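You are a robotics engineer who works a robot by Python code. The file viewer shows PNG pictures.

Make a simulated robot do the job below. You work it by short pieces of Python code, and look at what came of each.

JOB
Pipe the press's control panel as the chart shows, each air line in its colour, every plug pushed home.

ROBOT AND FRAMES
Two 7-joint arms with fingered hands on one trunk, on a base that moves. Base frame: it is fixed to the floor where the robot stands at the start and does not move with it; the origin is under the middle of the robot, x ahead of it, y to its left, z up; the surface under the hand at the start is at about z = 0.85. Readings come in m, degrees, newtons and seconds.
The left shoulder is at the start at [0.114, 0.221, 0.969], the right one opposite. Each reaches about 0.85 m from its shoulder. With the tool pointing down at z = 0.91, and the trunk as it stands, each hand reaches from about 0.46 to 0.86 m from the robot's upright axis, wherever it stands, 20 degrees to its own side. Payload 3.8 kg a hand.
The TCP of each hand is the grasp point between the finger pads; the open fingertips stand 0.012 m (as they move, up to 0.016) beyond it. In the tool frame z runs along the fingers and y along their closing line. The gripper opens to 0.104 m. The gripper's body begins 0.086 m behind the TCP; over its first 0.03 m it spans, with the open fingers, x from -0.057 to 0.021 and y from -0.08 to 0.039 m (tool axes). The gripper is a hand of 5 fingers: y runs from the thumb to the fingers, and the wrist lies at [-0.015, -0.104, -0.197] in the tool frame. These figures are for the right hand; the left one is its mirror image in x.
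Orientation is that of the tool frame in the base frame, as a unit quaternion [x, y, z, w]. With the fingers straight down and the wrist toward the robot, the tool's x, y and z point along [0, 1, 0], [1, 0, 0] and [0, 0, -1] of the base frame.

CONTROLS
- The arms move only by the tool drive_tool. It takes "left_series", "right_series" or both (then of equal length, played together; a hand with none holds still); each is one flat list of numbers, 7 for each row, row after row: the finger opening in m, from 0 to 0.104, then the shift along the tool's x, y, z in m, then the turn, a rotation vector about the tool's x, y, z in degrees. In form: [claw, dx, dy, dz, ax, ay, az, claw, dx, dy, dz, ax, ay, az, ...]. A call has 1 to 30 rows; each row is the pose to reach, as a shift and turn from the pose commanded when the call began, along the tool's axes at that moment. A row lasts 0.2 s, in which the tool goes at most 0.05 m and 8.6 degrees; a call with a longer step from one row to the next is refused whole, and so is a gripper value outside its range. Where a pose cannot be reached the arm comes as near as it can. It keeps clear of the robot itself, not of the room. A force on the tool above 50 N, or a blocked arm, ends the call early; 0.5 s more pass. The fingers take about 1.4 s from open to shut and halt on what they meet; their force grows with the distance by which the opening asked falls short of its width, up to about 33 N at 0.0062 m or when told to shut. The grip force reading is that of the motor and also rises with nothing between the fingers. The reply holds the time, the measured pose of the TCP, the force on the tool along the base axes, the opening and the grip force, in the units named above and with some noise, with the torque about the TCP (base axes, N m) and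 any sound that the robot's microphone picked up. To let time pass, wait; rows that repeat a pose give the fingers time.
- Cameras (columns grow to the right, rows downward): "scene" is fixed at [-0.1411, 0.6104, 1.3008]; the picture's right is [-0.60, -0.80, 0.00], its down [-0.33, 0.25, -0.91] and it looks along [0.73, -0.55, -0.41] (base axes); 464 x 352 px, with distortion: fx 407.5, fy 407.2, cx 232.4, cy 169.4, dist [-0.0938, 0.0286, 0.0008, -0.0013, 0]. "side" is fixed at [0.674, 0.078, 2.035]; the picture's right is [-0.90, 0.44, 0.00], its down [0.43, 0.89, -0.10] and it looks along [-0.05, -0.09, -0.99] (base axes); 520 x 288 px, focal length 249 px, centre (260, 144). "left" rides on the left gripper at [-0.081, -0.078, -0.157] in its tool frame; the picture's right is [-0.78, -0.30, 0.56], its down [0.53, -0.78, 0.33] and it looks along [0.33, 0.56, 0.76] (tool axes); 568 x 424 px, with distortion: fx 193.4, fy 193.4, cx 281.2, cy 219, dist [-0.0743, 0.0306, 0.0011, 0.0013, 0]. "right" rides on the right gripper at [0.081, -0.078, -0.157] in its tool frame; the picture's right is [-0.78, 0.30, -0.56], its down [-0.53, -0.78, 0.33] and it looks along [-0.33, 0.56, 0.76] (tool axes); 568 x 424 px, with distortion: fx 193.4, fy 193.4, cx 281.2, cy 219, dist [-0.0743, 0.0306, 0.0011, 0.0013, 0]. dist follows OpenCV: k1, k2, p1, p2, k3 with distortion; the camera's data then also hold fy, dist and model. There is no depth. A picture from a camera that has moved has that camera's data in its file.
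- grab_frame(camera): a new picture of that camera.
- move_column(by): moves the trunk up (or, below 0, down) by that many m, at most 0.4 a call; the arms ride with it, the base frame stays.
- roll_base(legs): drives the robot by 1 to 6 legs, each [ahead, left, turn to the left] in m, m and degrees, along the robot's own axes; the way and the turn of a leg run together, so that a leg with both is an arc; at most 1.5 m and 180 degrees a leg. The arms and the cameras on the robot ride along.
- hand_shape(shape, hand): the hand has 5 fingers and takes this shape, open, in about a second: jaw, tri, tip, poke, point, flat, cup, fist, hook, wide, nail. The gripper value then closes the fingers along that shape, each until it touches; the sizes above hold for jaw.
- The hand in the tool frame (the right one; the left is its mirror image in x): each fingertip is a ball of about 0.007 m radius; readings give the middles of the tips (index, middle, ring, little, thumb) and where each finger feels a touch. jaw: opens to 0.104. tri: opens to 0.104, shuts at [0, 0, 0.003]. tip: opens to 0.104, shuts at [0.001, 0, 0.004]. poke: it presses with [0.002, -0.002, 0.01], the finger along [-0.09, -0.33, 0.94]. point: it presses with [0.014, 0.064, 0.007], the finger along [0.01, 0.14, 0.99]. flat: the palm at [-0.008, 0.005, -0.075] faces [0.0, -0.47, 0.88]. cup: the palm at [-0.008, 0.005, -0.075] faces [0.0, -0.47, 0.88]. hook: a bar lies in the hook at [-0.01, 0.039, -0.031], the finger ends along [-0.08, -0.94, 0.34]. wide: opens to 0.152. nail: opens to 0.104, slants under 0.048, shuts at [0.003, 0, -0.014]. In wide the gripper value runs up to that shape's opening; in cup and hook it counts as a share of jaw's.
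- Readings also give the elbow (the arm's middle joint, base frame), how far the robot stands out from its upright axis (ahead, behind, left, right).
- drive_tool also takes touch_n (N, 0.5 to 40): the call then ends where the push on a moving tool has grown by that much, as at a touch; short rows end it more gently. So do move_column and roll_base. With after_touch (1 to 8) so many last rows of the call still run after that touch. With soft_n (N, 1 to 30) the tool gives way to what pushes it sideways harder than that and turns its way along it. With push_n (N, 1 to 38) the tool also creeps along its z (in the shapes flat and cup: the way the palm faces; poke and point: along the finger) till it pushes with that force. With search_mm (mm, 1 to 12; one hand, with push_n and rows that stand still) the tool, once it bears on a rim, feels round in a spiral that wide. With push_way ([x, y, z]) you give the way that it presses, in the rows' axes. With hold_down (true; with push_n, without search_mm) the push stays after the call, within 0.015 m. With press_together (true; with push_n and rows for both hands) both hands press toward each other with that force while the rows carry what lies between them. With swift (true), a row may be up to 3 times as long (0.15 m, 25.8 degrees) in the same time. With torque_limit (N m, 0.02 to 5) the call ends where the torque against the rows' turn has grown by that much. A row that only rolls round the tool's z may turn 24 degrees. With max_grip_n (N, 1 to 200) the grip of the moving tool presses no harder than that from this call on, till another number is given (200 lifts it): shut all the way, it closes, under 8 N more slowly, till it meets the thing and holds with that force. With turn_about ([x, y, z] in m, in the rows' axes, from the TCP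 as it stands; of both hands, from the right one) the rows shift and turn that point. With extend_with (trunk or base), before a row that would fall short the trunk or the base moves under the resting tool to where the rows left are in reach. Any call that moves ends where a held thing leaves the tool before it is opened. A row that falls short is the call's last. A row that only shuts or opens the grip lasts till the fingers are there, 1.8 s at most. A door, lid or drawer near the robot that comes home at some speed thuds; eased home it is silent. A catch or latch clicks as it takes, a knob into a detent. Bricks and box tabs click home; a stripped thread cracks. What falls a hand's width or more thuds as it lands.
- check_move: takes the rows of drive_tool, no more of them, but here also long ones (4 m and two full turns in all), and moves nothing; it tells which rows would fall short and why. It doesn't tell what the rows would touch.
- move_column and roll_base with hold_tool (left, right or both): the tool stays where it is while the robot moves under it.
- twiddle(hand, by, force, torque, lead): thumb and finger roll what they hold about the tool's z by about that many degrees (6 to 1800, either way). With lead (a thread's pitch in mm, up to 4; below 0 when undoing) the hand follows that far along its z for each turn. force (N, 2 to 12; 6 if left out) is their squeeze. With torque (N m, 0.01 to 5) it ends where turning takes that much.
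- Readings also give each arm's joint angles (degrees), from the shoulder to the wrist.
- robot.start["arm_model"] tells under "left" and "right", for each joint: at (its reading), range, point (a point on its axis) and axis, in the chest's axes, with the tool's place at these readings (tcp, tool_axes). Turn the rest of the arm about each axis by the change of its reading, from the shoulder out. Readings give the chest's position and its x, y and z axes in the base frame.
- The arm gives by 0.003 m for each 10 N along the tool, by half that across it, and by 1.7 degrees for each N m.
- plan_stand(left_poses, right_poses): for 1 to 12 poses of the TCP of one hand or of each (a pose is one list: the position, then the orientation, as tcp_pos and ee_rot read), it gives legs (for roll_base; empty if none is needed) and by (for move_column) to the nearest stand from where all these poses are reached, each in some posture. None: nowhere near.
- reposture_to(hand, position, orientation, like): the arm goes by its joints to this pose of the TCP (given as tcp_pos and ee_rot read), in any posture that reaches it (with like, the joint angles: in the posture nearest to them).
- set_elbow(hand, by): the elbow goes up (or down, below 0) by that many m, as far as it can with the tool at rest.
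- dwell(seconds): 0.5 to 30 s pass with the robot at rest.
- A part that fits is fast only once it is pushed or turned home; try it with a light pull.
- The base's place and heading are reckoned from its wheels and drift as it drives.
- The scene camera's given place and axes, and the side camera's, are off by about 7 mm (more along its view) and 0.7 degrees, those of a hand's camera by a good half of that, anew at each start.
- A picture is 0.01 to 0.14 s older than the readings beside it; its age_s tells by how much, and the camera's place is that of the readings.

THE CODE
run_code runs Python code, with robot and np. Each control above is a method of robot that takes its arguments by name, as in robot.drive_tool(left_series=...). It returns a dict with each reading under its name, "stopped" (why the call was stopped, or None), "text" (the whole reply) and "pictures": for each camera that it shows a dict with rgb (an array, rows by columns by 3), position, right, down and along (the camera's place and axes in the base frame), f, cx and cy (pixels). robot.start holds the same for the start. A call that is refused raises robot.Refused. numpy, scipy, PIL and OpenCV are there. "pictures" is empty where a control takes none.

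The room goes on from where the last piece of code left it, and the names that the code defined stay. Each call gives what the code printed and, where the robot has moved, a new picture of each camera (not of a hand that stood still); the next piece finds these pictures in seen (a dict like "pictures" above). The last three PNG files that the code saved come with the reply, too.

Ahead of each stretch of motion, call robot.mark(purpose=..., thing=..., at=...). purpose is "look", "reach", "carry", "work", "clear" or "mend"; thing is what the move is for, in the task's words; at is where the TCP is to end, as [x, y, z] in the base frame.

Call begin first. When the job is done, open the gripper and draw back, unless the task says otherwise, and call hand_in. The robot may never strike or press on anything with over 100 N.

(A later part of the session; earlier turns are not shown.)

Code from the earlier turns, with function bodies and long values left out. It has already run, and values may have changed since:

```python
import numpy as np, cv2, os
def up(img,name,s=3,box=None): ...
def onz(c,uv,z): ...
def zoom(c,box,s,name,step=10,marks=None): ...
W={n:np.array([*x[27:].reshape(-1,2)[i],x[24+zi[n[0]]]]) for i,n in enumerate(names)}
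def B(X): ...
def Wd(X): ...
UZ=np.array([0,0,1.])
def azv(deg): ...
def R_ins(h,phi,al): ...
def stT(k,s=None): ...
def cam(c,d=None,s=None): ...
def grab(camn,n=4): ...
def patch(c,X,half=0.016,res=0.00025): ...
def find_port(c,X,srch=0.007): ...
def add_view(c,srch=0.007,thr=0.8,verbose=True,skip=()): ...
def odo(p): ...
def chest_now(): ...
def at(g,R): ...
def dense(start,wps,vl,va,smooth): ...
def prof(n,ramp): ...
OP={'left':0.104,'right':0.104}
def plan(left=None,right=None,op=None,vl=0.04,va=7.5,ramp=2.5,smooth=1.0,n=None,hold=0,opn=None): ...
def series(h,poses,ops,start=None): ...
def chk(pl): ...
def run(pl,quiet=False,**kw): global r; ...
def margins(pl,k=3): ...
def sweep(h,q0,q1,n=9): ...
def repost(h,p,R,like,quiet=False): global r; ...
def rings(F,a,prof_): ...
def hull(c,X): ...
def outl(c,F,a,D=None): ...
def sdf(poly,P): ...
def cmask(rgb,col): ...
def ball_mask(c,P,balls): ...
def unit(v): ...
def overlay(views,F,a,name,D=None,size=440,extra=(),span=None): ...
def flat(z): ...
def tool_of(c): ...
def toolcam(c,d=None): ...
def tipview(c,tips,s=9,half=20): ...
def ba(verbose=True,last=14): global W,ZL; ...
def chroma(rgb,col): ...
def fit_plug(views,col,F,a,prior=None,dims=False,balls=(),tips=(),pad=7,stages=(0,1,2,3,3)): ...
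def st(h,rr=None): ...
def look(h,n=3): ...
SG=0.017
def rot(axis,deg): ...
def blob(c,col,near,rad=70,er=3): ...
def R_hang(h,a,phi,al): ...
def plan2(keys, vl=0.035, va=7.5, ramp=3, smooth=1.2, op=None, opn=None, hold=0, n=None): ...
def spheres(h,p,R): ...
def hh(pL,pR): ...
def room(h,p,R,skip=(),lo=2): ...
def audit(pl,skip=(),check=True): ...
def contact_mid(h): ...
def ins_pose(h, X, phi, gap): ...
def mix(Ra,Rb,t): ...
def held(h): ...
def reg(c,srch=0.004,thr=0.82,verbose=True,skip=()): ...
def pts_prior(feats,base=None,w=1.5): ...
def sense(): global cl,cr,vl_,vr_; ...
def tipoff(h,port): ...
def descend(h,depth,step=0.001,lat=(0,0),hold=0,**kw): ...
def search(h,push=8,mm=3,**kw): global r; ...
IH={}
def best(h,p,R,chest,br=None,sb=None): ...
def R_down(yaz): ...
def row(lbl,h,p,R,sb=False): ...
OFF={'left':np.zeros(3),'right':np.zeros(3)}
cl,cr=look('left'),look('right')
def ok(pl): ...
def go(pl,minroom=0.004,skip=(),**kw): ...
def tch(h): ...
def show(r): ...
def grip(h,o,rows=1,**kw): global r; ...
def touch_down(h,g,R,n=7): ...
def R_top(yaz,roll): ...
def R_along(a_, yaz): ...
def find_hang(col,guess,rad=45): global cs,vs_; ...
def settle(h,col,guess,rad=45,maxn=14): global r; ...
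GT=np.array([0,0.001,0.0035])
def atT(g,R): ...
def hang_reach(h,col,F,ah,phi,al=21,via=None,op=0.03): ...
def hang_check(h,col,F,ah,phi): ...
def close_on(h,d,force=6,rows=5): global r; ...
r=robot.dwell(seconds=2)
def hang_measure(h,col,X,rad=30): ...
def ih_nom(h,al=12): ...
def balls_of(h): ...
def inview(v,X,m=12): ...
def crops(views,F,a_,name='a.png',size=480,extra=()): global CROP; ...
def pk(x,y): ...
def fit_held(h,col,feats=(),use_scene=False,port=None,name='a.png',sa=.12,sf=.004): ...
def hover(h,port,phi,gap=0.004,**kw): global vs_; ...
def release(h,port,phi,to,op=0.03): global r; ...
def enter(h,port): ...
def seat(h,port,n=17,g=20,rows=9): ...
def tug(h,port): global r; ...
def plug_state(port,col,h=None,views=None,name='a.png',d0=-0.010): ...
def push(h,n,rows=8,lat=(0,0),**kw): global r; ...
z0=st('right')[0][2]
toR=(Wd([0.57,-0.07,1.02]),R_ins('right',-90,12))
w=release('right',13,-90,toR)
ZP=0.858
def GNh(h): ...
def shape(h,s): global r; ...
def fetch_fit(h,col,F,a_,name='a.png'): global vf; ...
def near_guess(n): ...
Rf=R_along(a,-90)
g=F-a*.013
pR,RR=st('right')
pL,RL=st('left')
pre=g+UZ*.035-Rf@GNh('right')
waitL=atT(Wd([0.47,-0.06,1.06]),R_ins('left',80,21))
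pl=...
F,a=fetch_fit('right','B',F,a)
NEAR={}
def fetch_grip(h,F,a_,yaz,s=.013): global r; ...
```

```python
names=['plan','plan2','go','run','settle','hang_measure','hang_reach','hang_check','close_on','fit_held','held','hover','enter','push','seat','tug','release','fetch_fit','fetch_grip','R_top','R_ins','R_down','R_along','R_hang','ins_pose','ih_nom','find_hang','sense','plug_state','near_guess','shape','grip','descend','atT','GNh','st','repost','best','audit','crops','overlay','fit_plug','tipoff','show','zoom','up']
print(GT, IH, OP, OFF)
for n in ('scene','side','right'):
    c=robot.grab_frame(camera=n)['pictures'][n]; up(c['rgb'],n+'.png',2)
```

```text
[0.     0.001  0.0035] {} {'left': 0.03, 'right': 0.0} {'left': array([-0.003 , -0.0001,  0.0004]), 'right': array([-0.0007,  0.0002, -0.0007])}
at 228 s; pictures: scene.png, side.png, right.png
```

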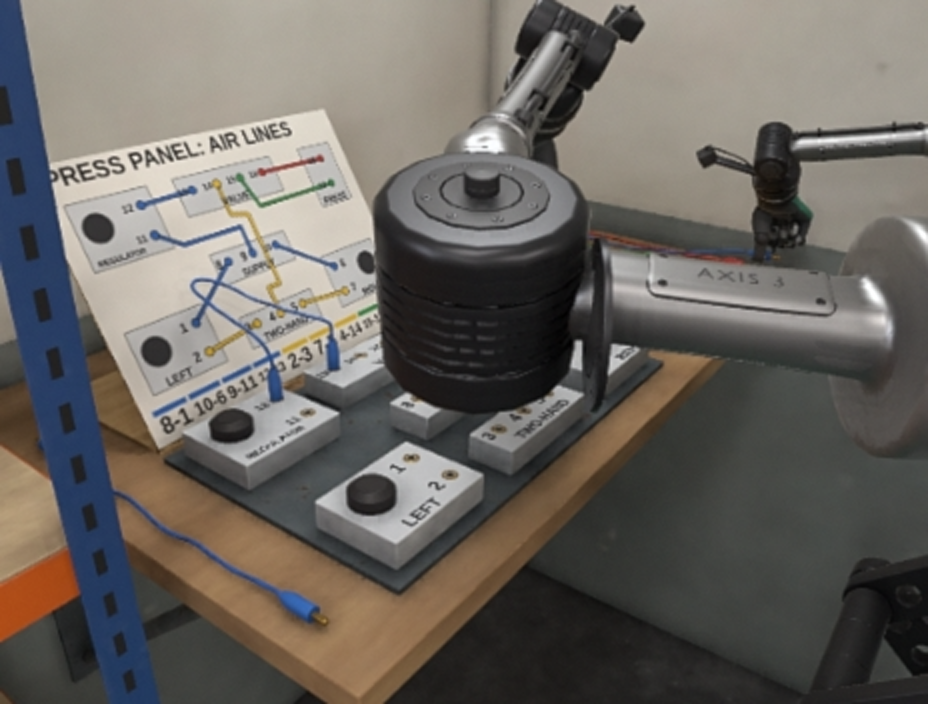

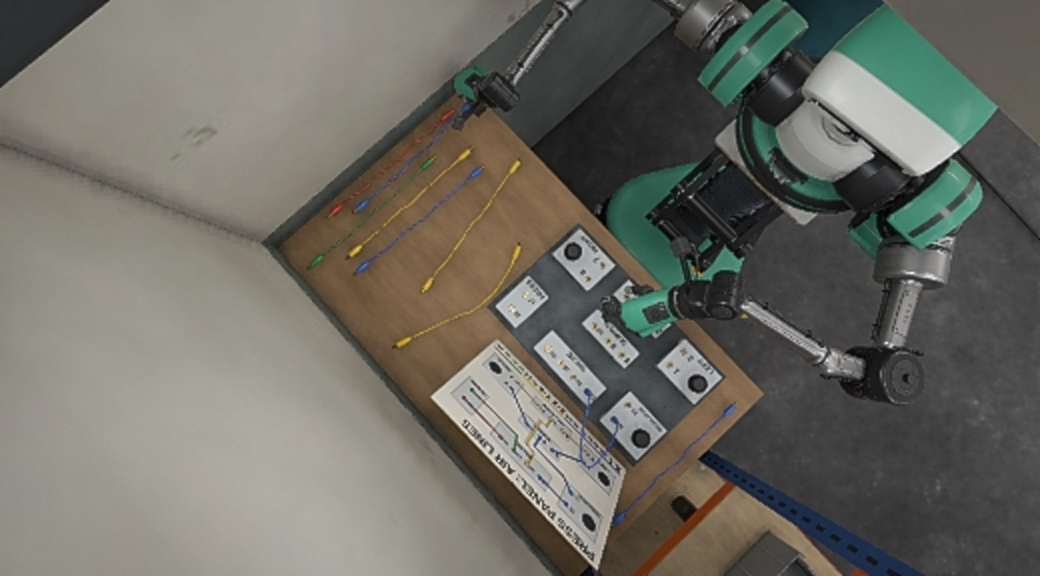

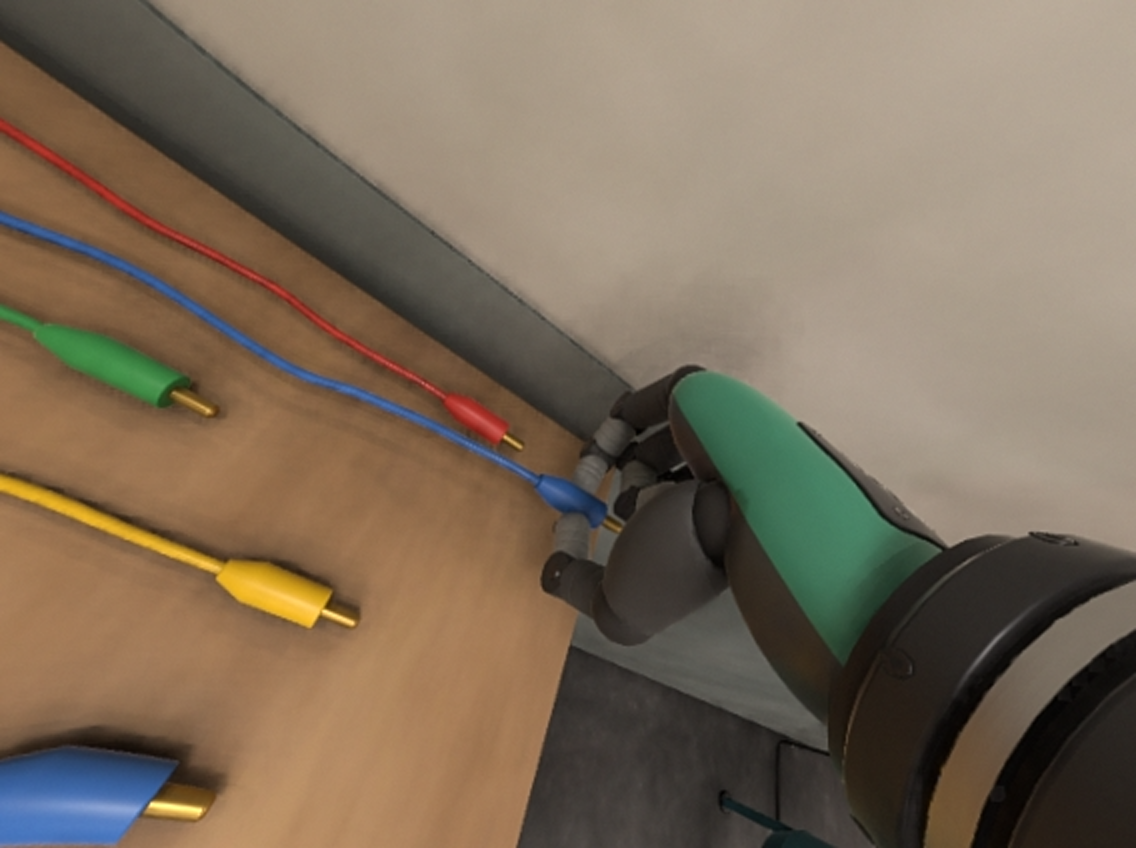

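```python
def R_carry(h,yaz,roll=28,low=20):
    Rt=R_top(yaz,roll); return rot(Rt[:,1],low*(1 if h=='left' else -1))@Rt
p,R=st('right')
Rt=R_carry('right',10)
wp=[(Wd([.40,-.615,.98]),mix(R,Rt,.05)),(Wd([.48,-.595,1.13]),mix(R,Rt,.3)),(Wd([.55,-.57,1.25]),mix(R,Rt,.6)),(Wd([.53,-.44,1.32]),mix(R,Rt,.85)),(Wd([.47,-.245,1.34]),Rt)]
pl=plan(right=wp,vl=.03,ramp=6)
audit(pl)
```

```text
right {'wall': 17, 'rack': 519, 'bench': 26, 'blocks': 301, 'chart': 425, 'knob': 307, 'plugs': 530}
hands [416, 411, 392, 370, 353, 343, 340, 334, 321, 286, 249, 214, 178, 151, 140, 137]
right [40, 37, 34, 33, 35, 35, 37, 35, 31, 28, 27]
rows 32 ['every row is in reach']
at 228 s; pictures: scene, side
```

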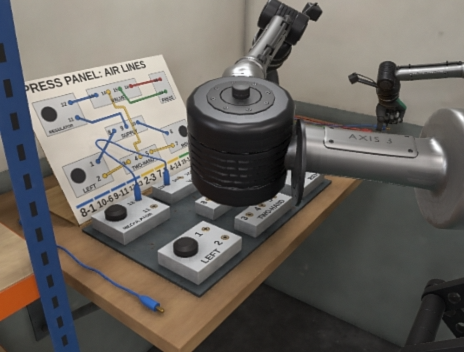

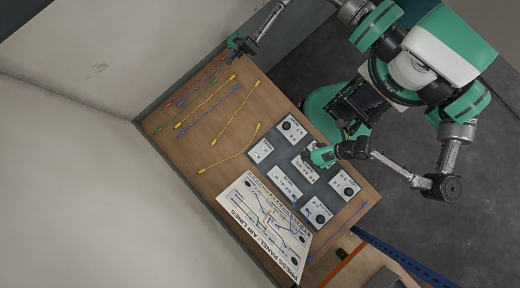

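```python
robot.mark(purpose='carry',thing='blue air line for 9-11',at=odo(wp[-1][0]))
go(pl)
print([l for l in r['text'].split('\n') if 'heard' in l])
```

```text
right room {'wall': 17, 'bench': 26}
t 235.0 
left: B[ 0.4663 -0.0592  1.0639] F[ 0.2 -0.6 -0.4] op 0.031 ff 0.0 q[98, 33, -76, 105, 69, -70, 71] elb[0.26 0.34 1.17]
right: B[ 0.4693 -0.244   1.3392] F[-0.8  0.   0.3] op 0.0102 ff 5.2 q[108, 46, -45, 108, 50, -102, 27] elb[ 0.21 -0.44  1.22] touch [[3.5, 6.2, -14.0], None, None, None, [2.7, -7.8, -14.7]]
right miss [-0.7  1.  -0.8] 0.3
[]
at 235 s; pictures: scene, right, side
```

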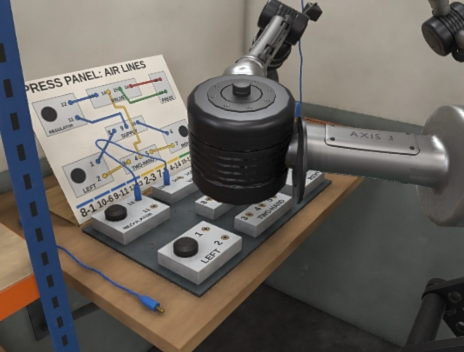

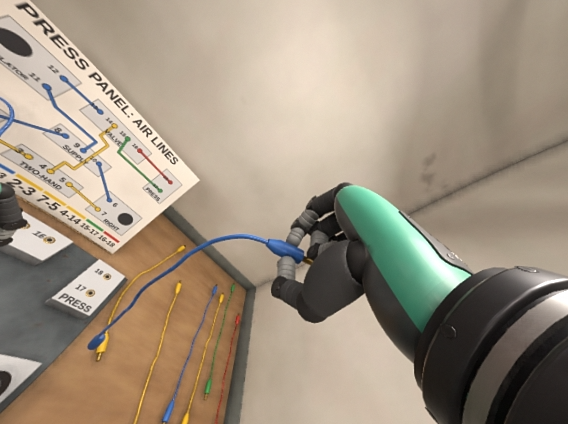

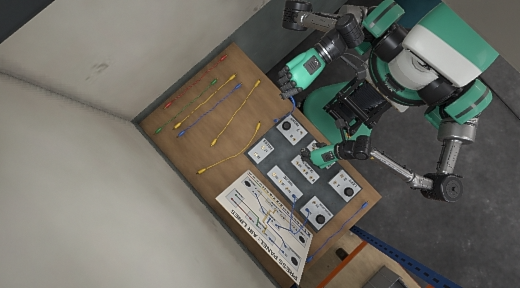

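```python
F,ah=hang_measure('left','B',Wd([.47,-.215,1.005]),rad=45)
up(cl['rgb'],'c.png',2)
```

```text
settled after 5 [378.3 214.3] t 242.7
left reg [1, 2, 3, 4, 5, 6, 7] [-0.5 -0.8  0.3] [-0.01 -0.   -0.02] rms 0.06
right reg [16, 17] [-0.1 -0.5  0.3] [ 0.01  0.01 -0.02] rms 0.07
blob [ 0.4691 -0.1834  1.0129] score 4.4
face [ 0.4696 -0.1842  0.9986] [ 0.0478 -0.0611 -0.997 ]
at 243 s; pictures: scene, side, b.png, c.png
```

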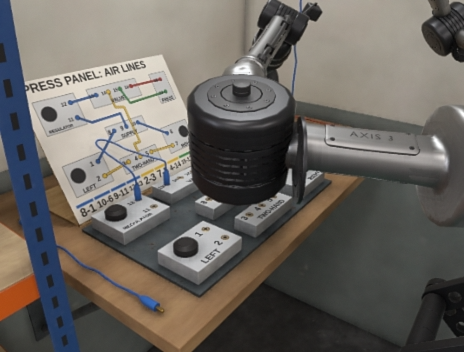

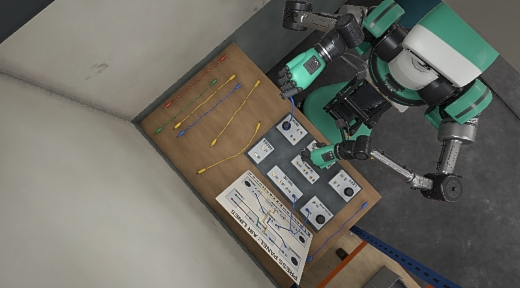

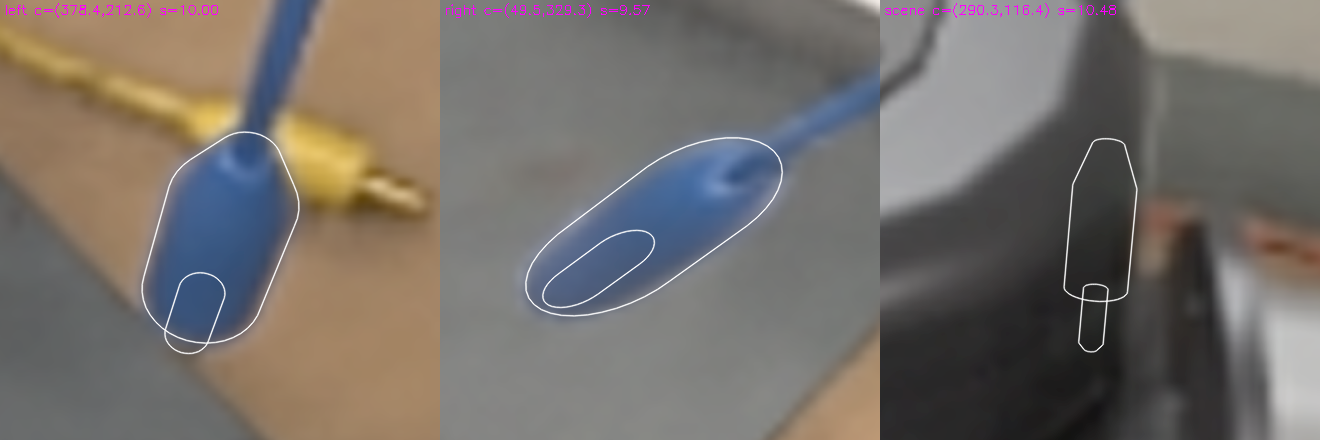

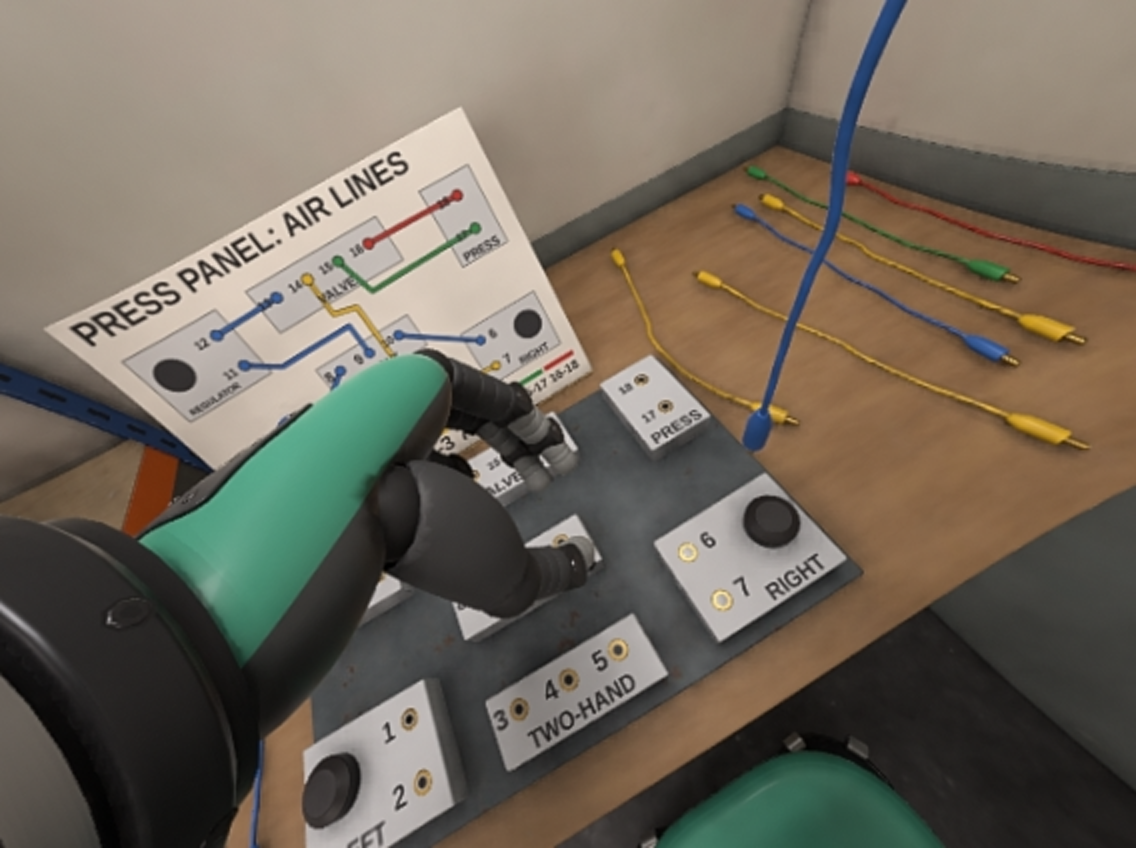

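```python
ah=unit(ah*.6-UZ*.4)
F2,a2,d=hang_reach('left','B',F,ah,80)
```

```text
t 244.7 
left: B[ 0.4687 -0.1838  1.0189] F[ 0.4 -0.4  0. ] op 0.031 ff 0.1 q[96, 13, -82, 93, 57, -66, 81] elb[0.29 0.24 1.14]
right: B[ 0.47   -0.2462  1.3396] F[ 0.6 -0.5 -0.2] op 0.0096 ff 4.3 q[109, 46, -46, 107, 50, -102, 27] elb[ 0.21 -0.44  1.22] touch [[2.9, 6.3, -13.9], None, None, None, [2.8, -8.6, -15.3]]
left miss [ 0.5 -1.8  0.1] 0.17
left reg [3, 4, 5, 6, 7, 9, 10] [ 0.5 -1.   0.2] [ 0.02 -0.02 -0.05] rms 0.06
right reg [15, 16] [-0.  -0.4 -0. ] [-0.    0.01 -0.02] rms 0.06
plug vs pinch: out 2.9 y -2.0 up -1.3 moved [-2.2 -3.3 -0. ]
at 245 s; pictures: scene, left, side, a.png
```

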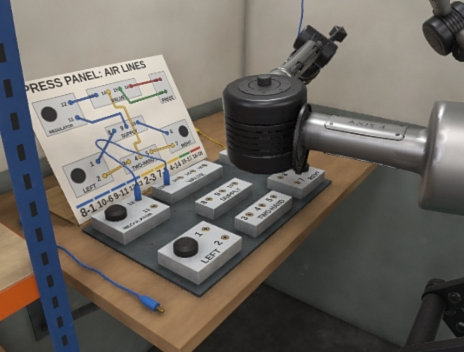

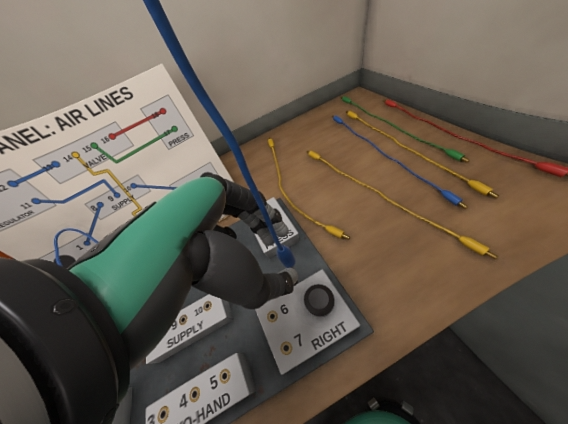

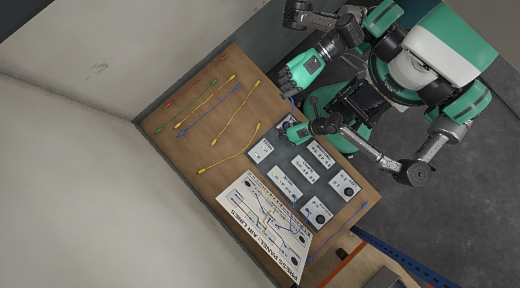

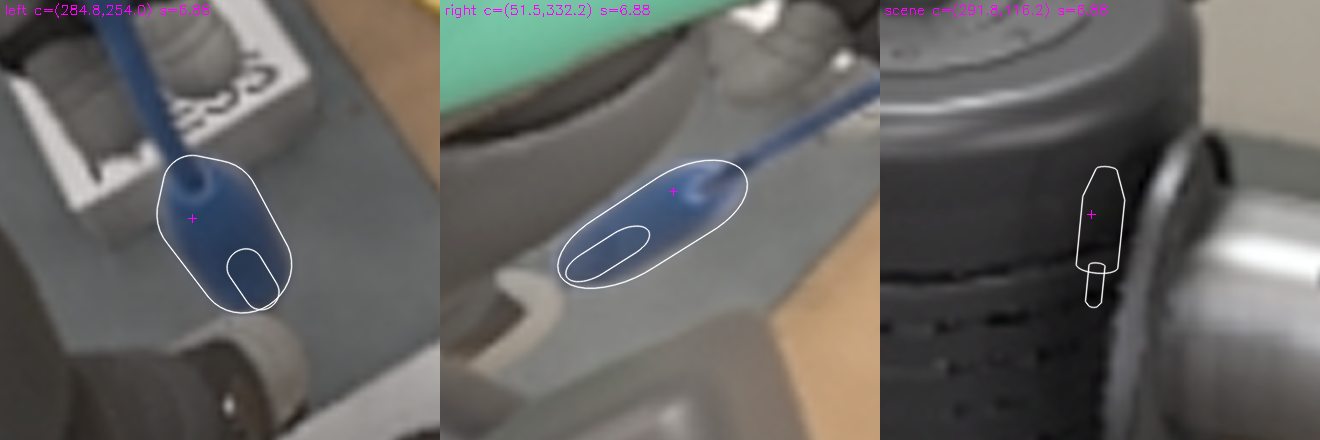

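```python
F3,a3,d3=hang_check('left','B',F2,ah,80)
if np.linalg.norm(F3-F2)<.002:
    close_on('left',(d+d3)/2)
    ih_nom('left'); sense(); vs_=cam(grab('scene',4)); fit_held('left','B')
```

```text
left reg [3, 4, 5, 6, 7, 9, 10] [ 0.5 -1.   0.3] [ 0.02 -0.03 -0.05] rms 0.06
right reg [15, 16] [-0.  -0.4 -0. ] [-0.    0.01 -0.01] rms 0.05
plug vs pinch: out 3.0 y -2.0 up -1.4 moved [ 0.  -0.1 -0. ]
t 248.5 
left: B[ 0.4663 -0.1838  1.0182] F[-0.   1.3 -0.1] op 0.007 ff 5.9 q[95, 13, -82, 93, 56, -66, 82] elb[0.29 0.24 1.15] touch [[-5.9, 7.2, 3.8], [5.3, 5.0, 7.9], None, None, [-0.3, -6.0, 2.2]]
right: B[ 0.4694 -0.2464  1.3397] F[ 0.5  0.2 -1.2] op 0.0096 ff 4.8 q[109, 46, -46, 107, 50, -102, 27] elb[ 0.21 -0.44  1.22] touch [[3.3, 6.5, -13.8], None, None, None, [3.6, -8.8, -15.2]]
tips [[-7.9, 10.9, 4.2], [8.4, 7.7, 4.3], [0.4, -12.3, 3.2]]
left reg [3, 4, 5, 6, 7, 9, 10] [0.3 0.2 0.3] [ 0.   -0.04 -0.05] rms 0.06
right reg [15, 16] [-0.  -0.4  0. ] [-0.    0.01 -0.01] rms 0.06
left grip pt [-0.1  1.2  6.2] dir in tool [ 0.257 -0.03   0.966] world [-0.018 -0.135 -0.991] tip-port  []
at 249 s; pictures: scene, left, side, a.png
```

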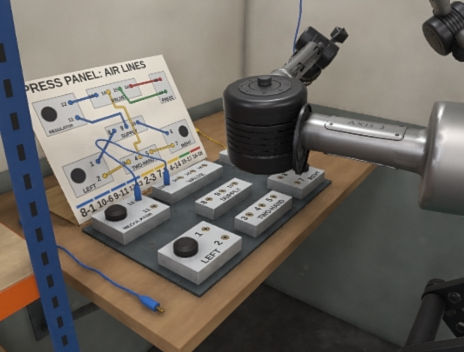

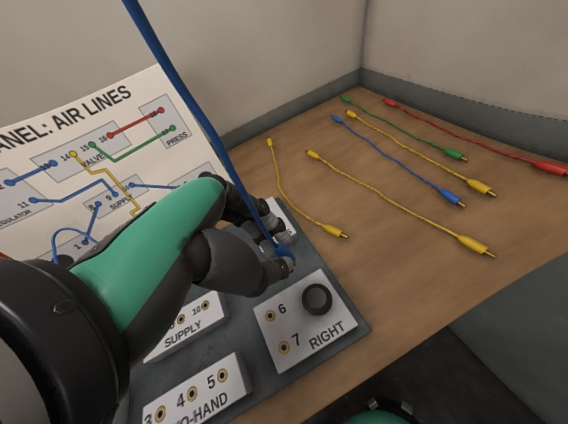

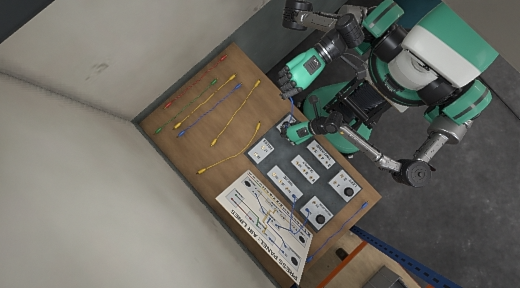

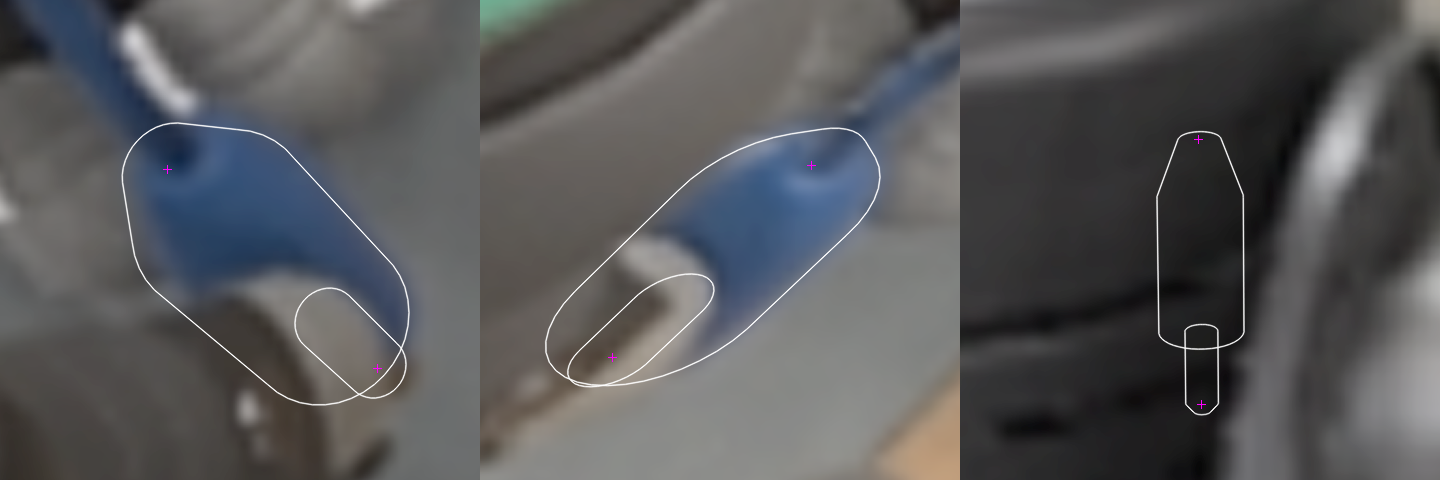

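```python
def swap_plan(hT,hF,top,phiT,phiF,alF=28,side=.06,drop=.252,sep=.21,**kw):
    # hT holds its plug in the tripod and rises; hF (nail pinch) brings its plug down under it
    pT,RT=st(hT); pF,RF=st(hF); top=Wd(top); R1=R_ins(hT,phiT,21); R2=R_ins(hF,phiF,alF)
    g=top-azv(phiT)*side-UZ*drop; e=g-R2@GNh(hF)
    mid=(pT+pF+top+e)/4; dv=unit(azv(phiT)-azv(phiF))
    k1={hT:(mid+dv*sep/2+UZ*((pT[2]+top[2])/2-mid[2]),mix(RT,R1,.5)),hF:(mid-dv*sep/2+UZ*((pF[2]+e[2])/2-mid[2]),mix(RF,R2,.7))}
    k2={hT:(top,R1),hF:(e,R2)}
    return plan2([k1,k2],vl=.03,ramp=3,smooth=1.5,**kw),e
pl,e=swap_plan('left','right',[.47,-.10,1.30],80,-85)
audit(pl)
```

```text
left {'wall': 422, 'rack': 320, 'bench': 167, 'blocks': 133, 'chart': 252, 'knob': 114, 'plugs': 250}
right {'wall': 308, 'rack': 519, 'bench': 182, 'blocks': 148, 'chart': 265, 'knob': 130, 'plugs': 278}
hands [127, 99, 87, 90, 103, 122, 96, 97]
left [36, 44, 46, 43, 39, 36]
right [27, 34, 33, 29, 26, 25]
rows 16 ['every row is in reach']
at 249 s; pictures: scene, side
```

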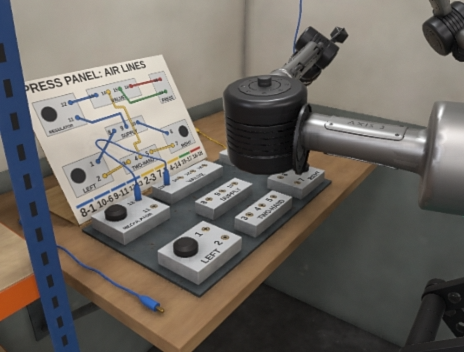

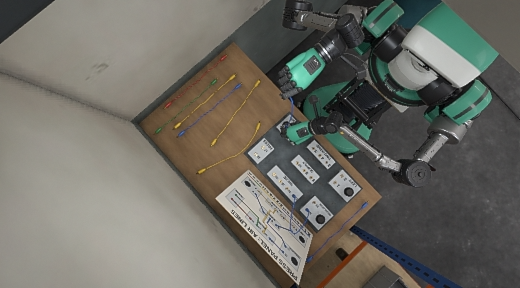

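```python
robot.mark(purpose='carry',thing='blue air line for 9-11',at=odo(e))
go(pl)
```

```text
t 253.0 
left: B[ 0.4708 -0.0995  1.3013] F[-0.8 -0.3 -0.4] op 0.0053 ff 5.8 q[121, 12, -63, 70, 83, -89, 59] elb[0.26 0.24 1.28] touch [[-6.1, 7.0, 2.8], [3.4, 5.1, 6.9], None, None, [-0.4, -5.5, 5.1]]
right: B[ 0.4588 -0.1549  1.0342] F[-0.4  0.2 -0.1] op 0.0096 ff 5.2 q[62, 59, -40, 118, 72, -70, 54] elb[ 0.15 -0.48  1.07] touch [[3.1, 6.5, -13.8], None, None, None, [2.9, -7.9, -16.3]]
left miss [0.8 0.5 1.3] 0.4
right miss [-0.9 -0.2  0.3] 0.35
at 253 s; pictures: scene, right, left, side
```

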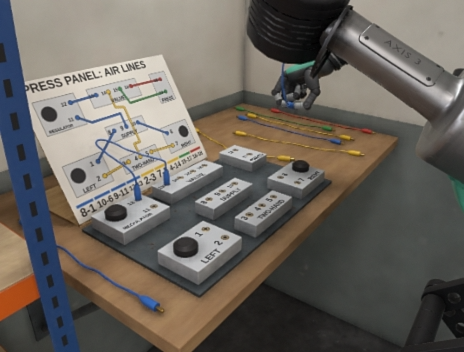

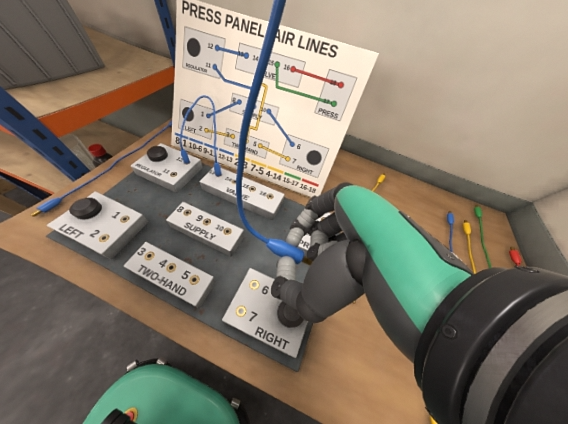

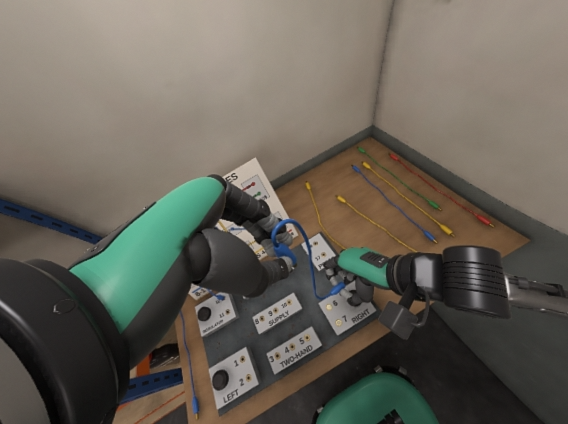

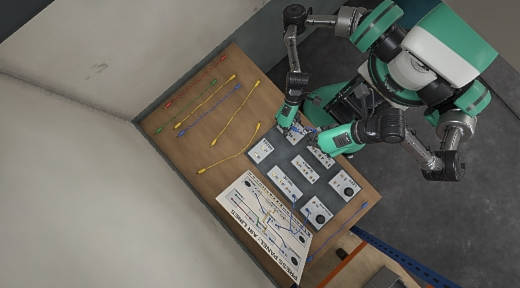

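```python
sense(); vs_=cam(grab('scene',4)); fit_held('left','B'); zoom(cl,(235,190,335,300),7,'c.png'); print(np.array(r['left_fingertips'])*1e3)
```

```text
left reg [6, 7] [ 1.2 -1.4  0.1] [ 0.06  0.02 -0.02] rms 0.04
right reg [1, 2, 3, 4, 5, 6, 7] [ 1.5 -1.2  0.1] [ 0.02  0.01 -0.03] rms 0.05
left grip pt [-2.3  1.2  7.1] dir in tool [ 0.23  -0.03   0.973] world [-0.05  -0.133 -0.99 ] tip-port  []
[[ -8.5  11.3   5. ]
 [  7.8   8.9   4.3]
 [ 25.   -4.  -64.7]
 [ 36.8  -6.1 -70.1]
 [  0.5 -10.8   3.6]]
at 255 s; pictures: a.png, c.png
```

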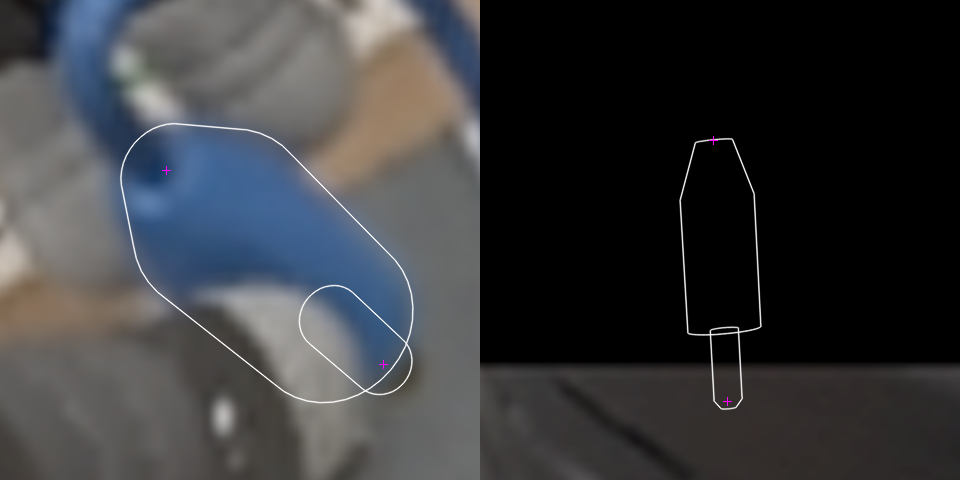

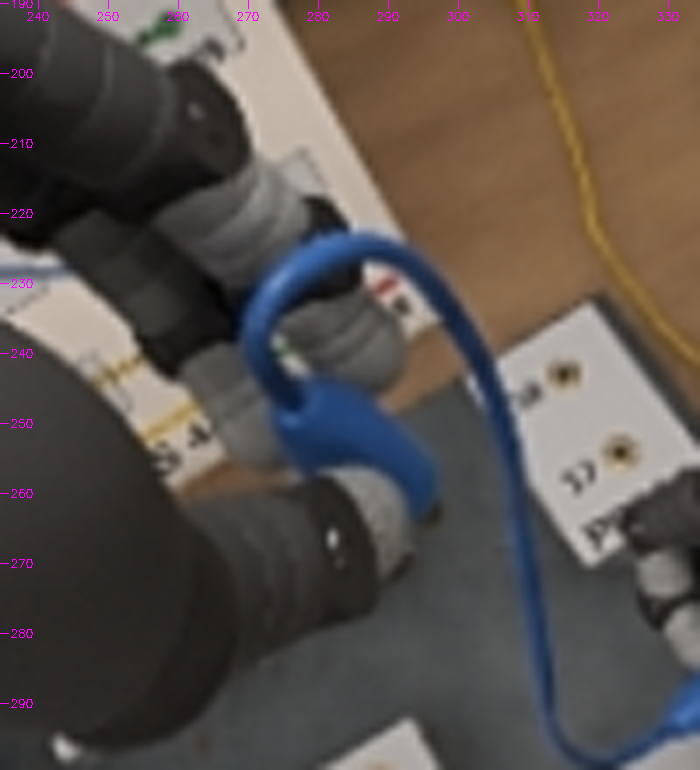

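```python
robot.mark(purpose='reach',thing='second plug of the blue air line',at=odo(Wd([.465,-.13,1.035])))
shape('right','tri'); show(r)
F,ah=hang_measure('right','B',Wd([.465,-.125,1.035]),rad=45)
up(cr['rgb'],'c.png',2)
```

```text
t 256.3 
left: B[ 0.4704 -0.0997  1.2981] F[ 0.3 -0.4  0.2] op 0.0069 ff 6.1 q[121, 12, -63, 70, 83, -89, 59] elb[0.26 0.24 1.28] touch [[-6.6, 5.7, 3.2], [4.0, 4.8, 6.1], None, None, [-2.5, -5.4, 3.6]]
right: B[ 0.4592 -0.1556  1.0338] F[ 1.2 -0.2  0. ] op 0.0931 ff 0.1 q[62, 59, -40, 118, 72, -70, 54] elb[ 0.15 -0.48  1.07]
settled after 4 [270.1 226.9] t 260.0
left reg [6, 7] [ 1.2 -1.4  0.1] [ 0.06  0.02 -0.02] rms 0.03
right reg [1, 2, 3, 4, 5, 6, 7] [ 1.5 -1.3  0.1] [ 0.02  0.01 -0.03] rms 0.05
blob [ 0.4858 -0.1304  1.0273] score 2.5
face [ 0.4884 -0.1317  1.0078] [ 0.0573 -0.0973 -0.9936]
at 260 s; pictures: scene, right, side, b.png, c.png
```

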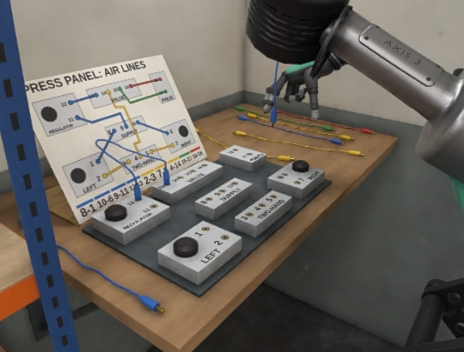

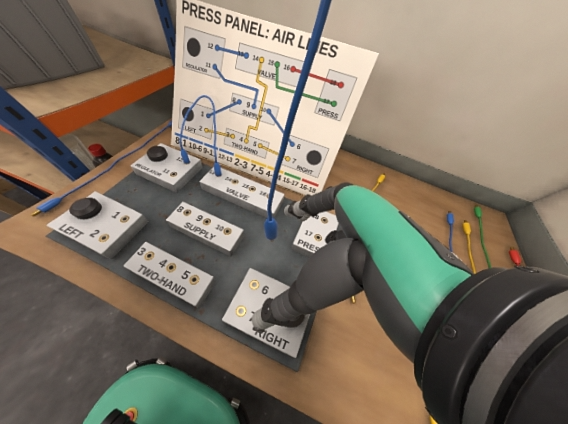

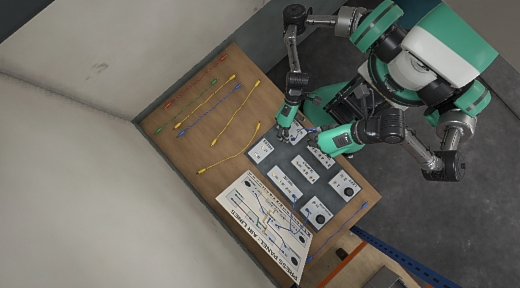

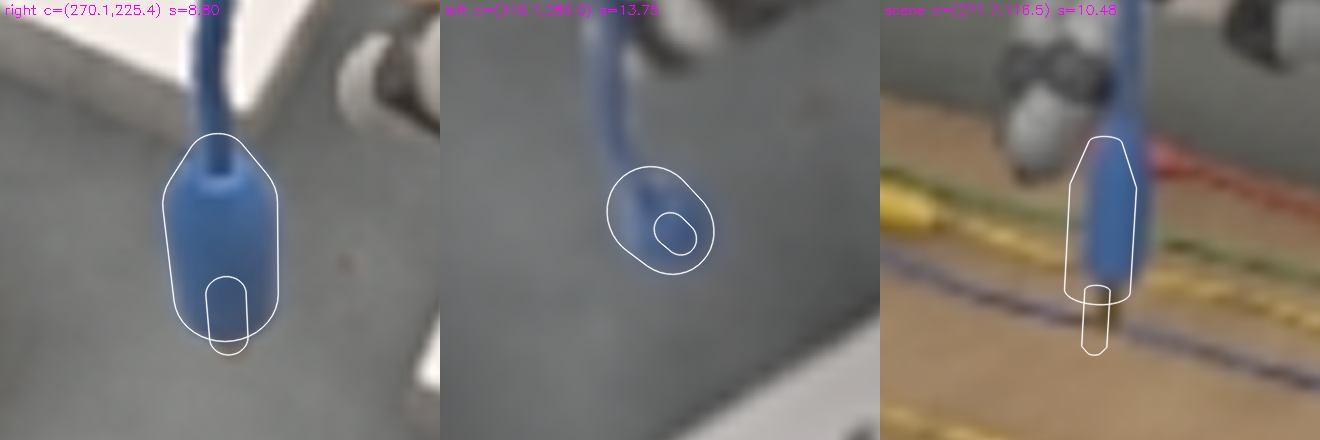

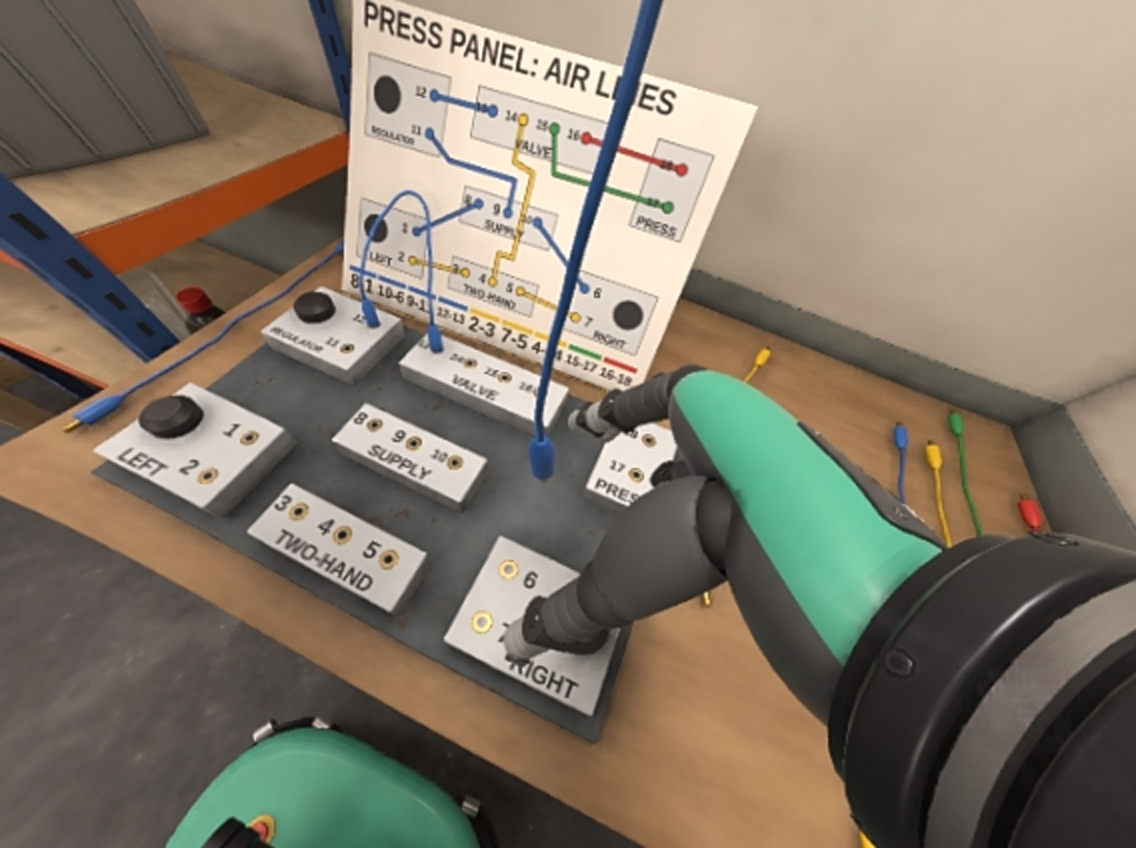

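```python
def hang_reach(h,col,F,ah,phi,al=21,via=None,op=0.03,pre=.045,opn=4):
    Rg=R_hang(h,ah,phi,al); g=F-ah*SG
    robot.mark(purpose='reach',thing='hanging plug of the air line',at=odo(g))
    go(plan(**{h:(via or [])+[atT(g+azv(phi)*pre,Rg),atT(g,Rg)]},op={h:op},vl=0.03 if pre>.03 else .015,ramp=3,opn=opn,hold=1))
    return hang_check(h,col,F,ah,phi)
ah=unit(ah*.6-UZ*.4)
F2,a2,d=hang_reach('right','B',F,ah,-85,pre=.015,opn=5)
```

```text
t 262.0 
left: B[ 0.4701 -0.0998  1.2983] F[-0.4 -1.  -0.3] op 0.0051 ff 4.9 q[121, 12, -63, 70, 83, -89, 59] elb[0.26 0.24 1.28] touch [[-5.7, 6.7, 2.9], [3.5, 5.5, 6.4], None, None, [-0.9, -6.0, 3.8]]
right: B[ 0.4867 -0.1333  1.0287] F[-0.5 -0.3  0.2] op 0.0299 ff 0.0 q[69, 49, -47, 114, 60, -79, 55] elb[ 0.2  -0.45  1.07]
right miss [-0.1 -1.4  0.7] 0.6
left reg [6] [ 1.3 -1.3  0.1] [ 0.06  0.02 -0.02] rms 0.07
right reg [1, 2, 3, 4, 5, 6, 7, 8, 9, 10] [-1.  -1.6 -0.2] [-0.   -0.05 -0.1 ] rms 0.05
plug vs pinch: out -0.2 y -0.0 up -0.9 moved [-0.4 -1.  -0. ]
at 262 s; pictures: scene, right, side, a.png
```

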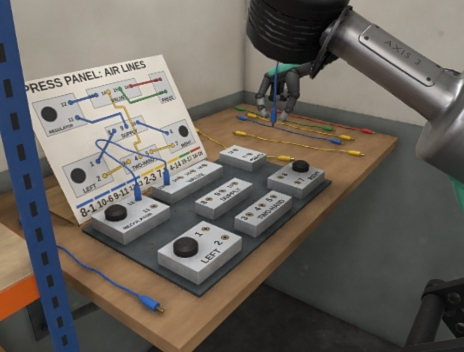

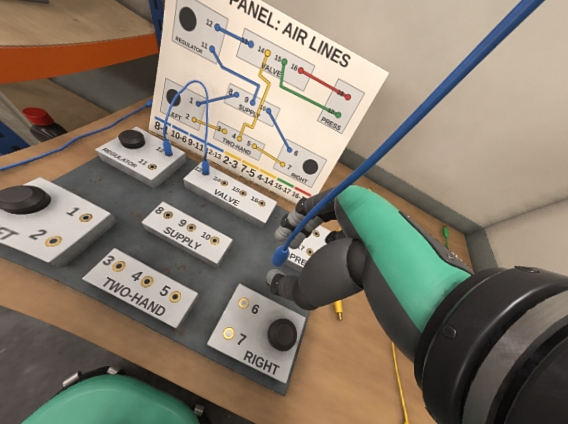

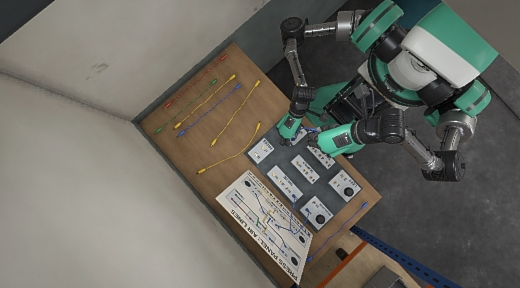

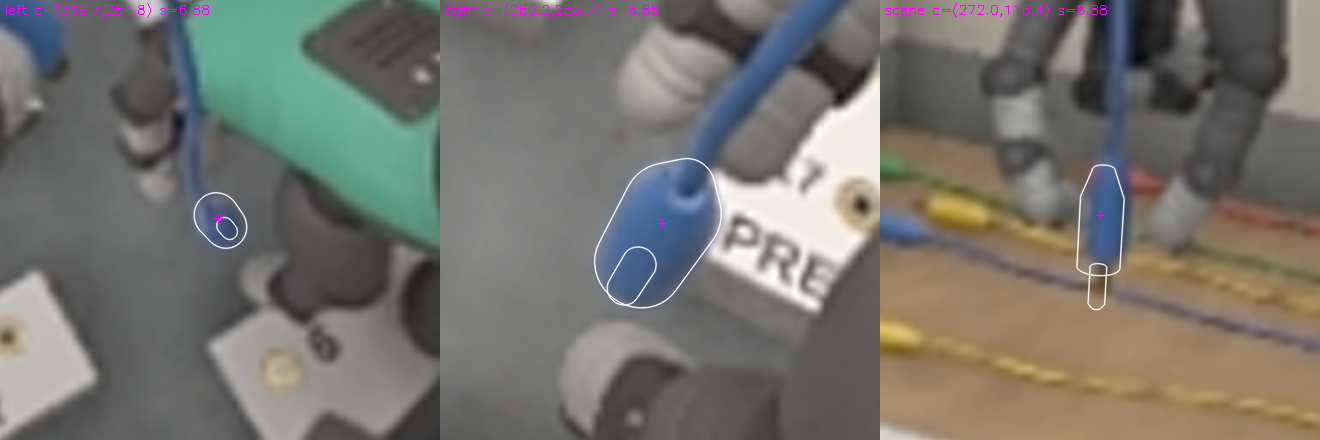

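```python
close_on('right',d)
ih_nom('right',10); sense(); vs_=cam(grab('scene',4)); fit_held('right','B',use_scene=True)
ch=chest_now()
def stand_tab(h,port,phis,gap=-.0145):
    for phi in phis:
        p,R=ins_pose(h,W['p%d'%port],phi,gap); rm=room(h,p,R,(port,)); b=best(h,p,R,ch,-1,False)
        print(h,port,phi,{k:int(v*1e3) for k,v in rm.items() if v<.05},int(b[0]),b[1])
ih_nom('left',10)
stand_tab('left',11,(90,105,120,135,150)); stand_tab('right',9,(-55,-70,-90,-110))
for pl_ in (90,105,120,135):
    print(pl_,[int(1e3*hh(ins_pose('left',W['p11'],pl_,0),ins_pose('right',W['p9'],pr,0))) for pr in (-55,-70,-90,-110)])
```

```text
t 264.1 
left: B[ 0.4701 -0.0996  1.2984] F[ 0.3  0.1 -0.1] op 0.006 ff 4.2 q[121, 12, -63, 70, 83, -89, 59] elb[0.26 0.24 1.28] touch [[-7.1, 7.6, 3.5], [3.9, 4.6, 4.3], None, None, [-0.2, -6.1, 3.8]]
right: B[ 0.4863 -0.1324  1.0289] F[-0.  -0.1  0.5] op 0.0003 ff 5.8 q[69, 49, -47, 114, 60, -79, 55] elb[ 0.19 -0.45  1.07] touch [[5.7, 5.5, 1.5], [-5.0, 4.1, 8.3], None, None, [-0.2, -7.5, 3.7]]
tips [[10.0, 8.3, 5.3], [-9.6, 6.6, 3.7], [-0.7, -13.2, 3.7]]
left reg [6] [ 1.2 -1.1  0.1] [ 0.06  0.01 -0.02] rms 0.06
right reg [1, 2, 3, 4, 5, 6, 7, 8, 9, 10] [-1.  -1.5 -0.1] [ 0.   -0.05 -0.11] rms 0.05
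right grip pt [-0.1 -0.4  1.5] dir in tool [-0.195 -0.047  0.98 ] world [-0.028  0.111 -0.993] tip-port  []
left 11 90 {'blocks': 22, 'knob': 26, 'plugs': 9} 49 [ 81.  45. -76.  88.  58. -59.  50.]
left 11 105 {'blocks': 22, 'knob': 25, 'plugs': 12} 49 [ 89.  43. -87.  90.  53. -63.  73.]
left 11 120 {'blocks': 22, 'knob': 26, 'plugs': 17} 44 [ 96.  39. -96.  89.  51. -70.  92.]
left 11 135 {'blocks': 22, 'knob': 27, 'plugs': 21} 38 [ 105.   33. -108.   86.   58.  -75.  110.]
left 11 150 {'blocks': 22, 'knob': 29, 'plugs': 26} 33 [ 107.   26. -112.   80.   63.  -82.  122.]
right 9 -55 {'blocks': 18} 44 [ 97.  30. -99.  89.  79. -41.  34.]
right 9 -70 {'blocks': 18} 44 [ 96.  30. -98.  94.  61. -48.  61.]
right 9 -90 {'blocks': 18} 44 [ 96.  26. -98.  96.  49. -63.  87.]
right 9 -110 {'blocks': 18} 40 [ 102.   18. -105.   94.   51.  -74.  110.]
90 [79, 59, 31, 2]
105 [75, 64, 41, 5]
120 [66, 51, 14, -22]
135 [53, 29, -3, -38]
at 264 s; pictures: scene, right, side, a.png
```

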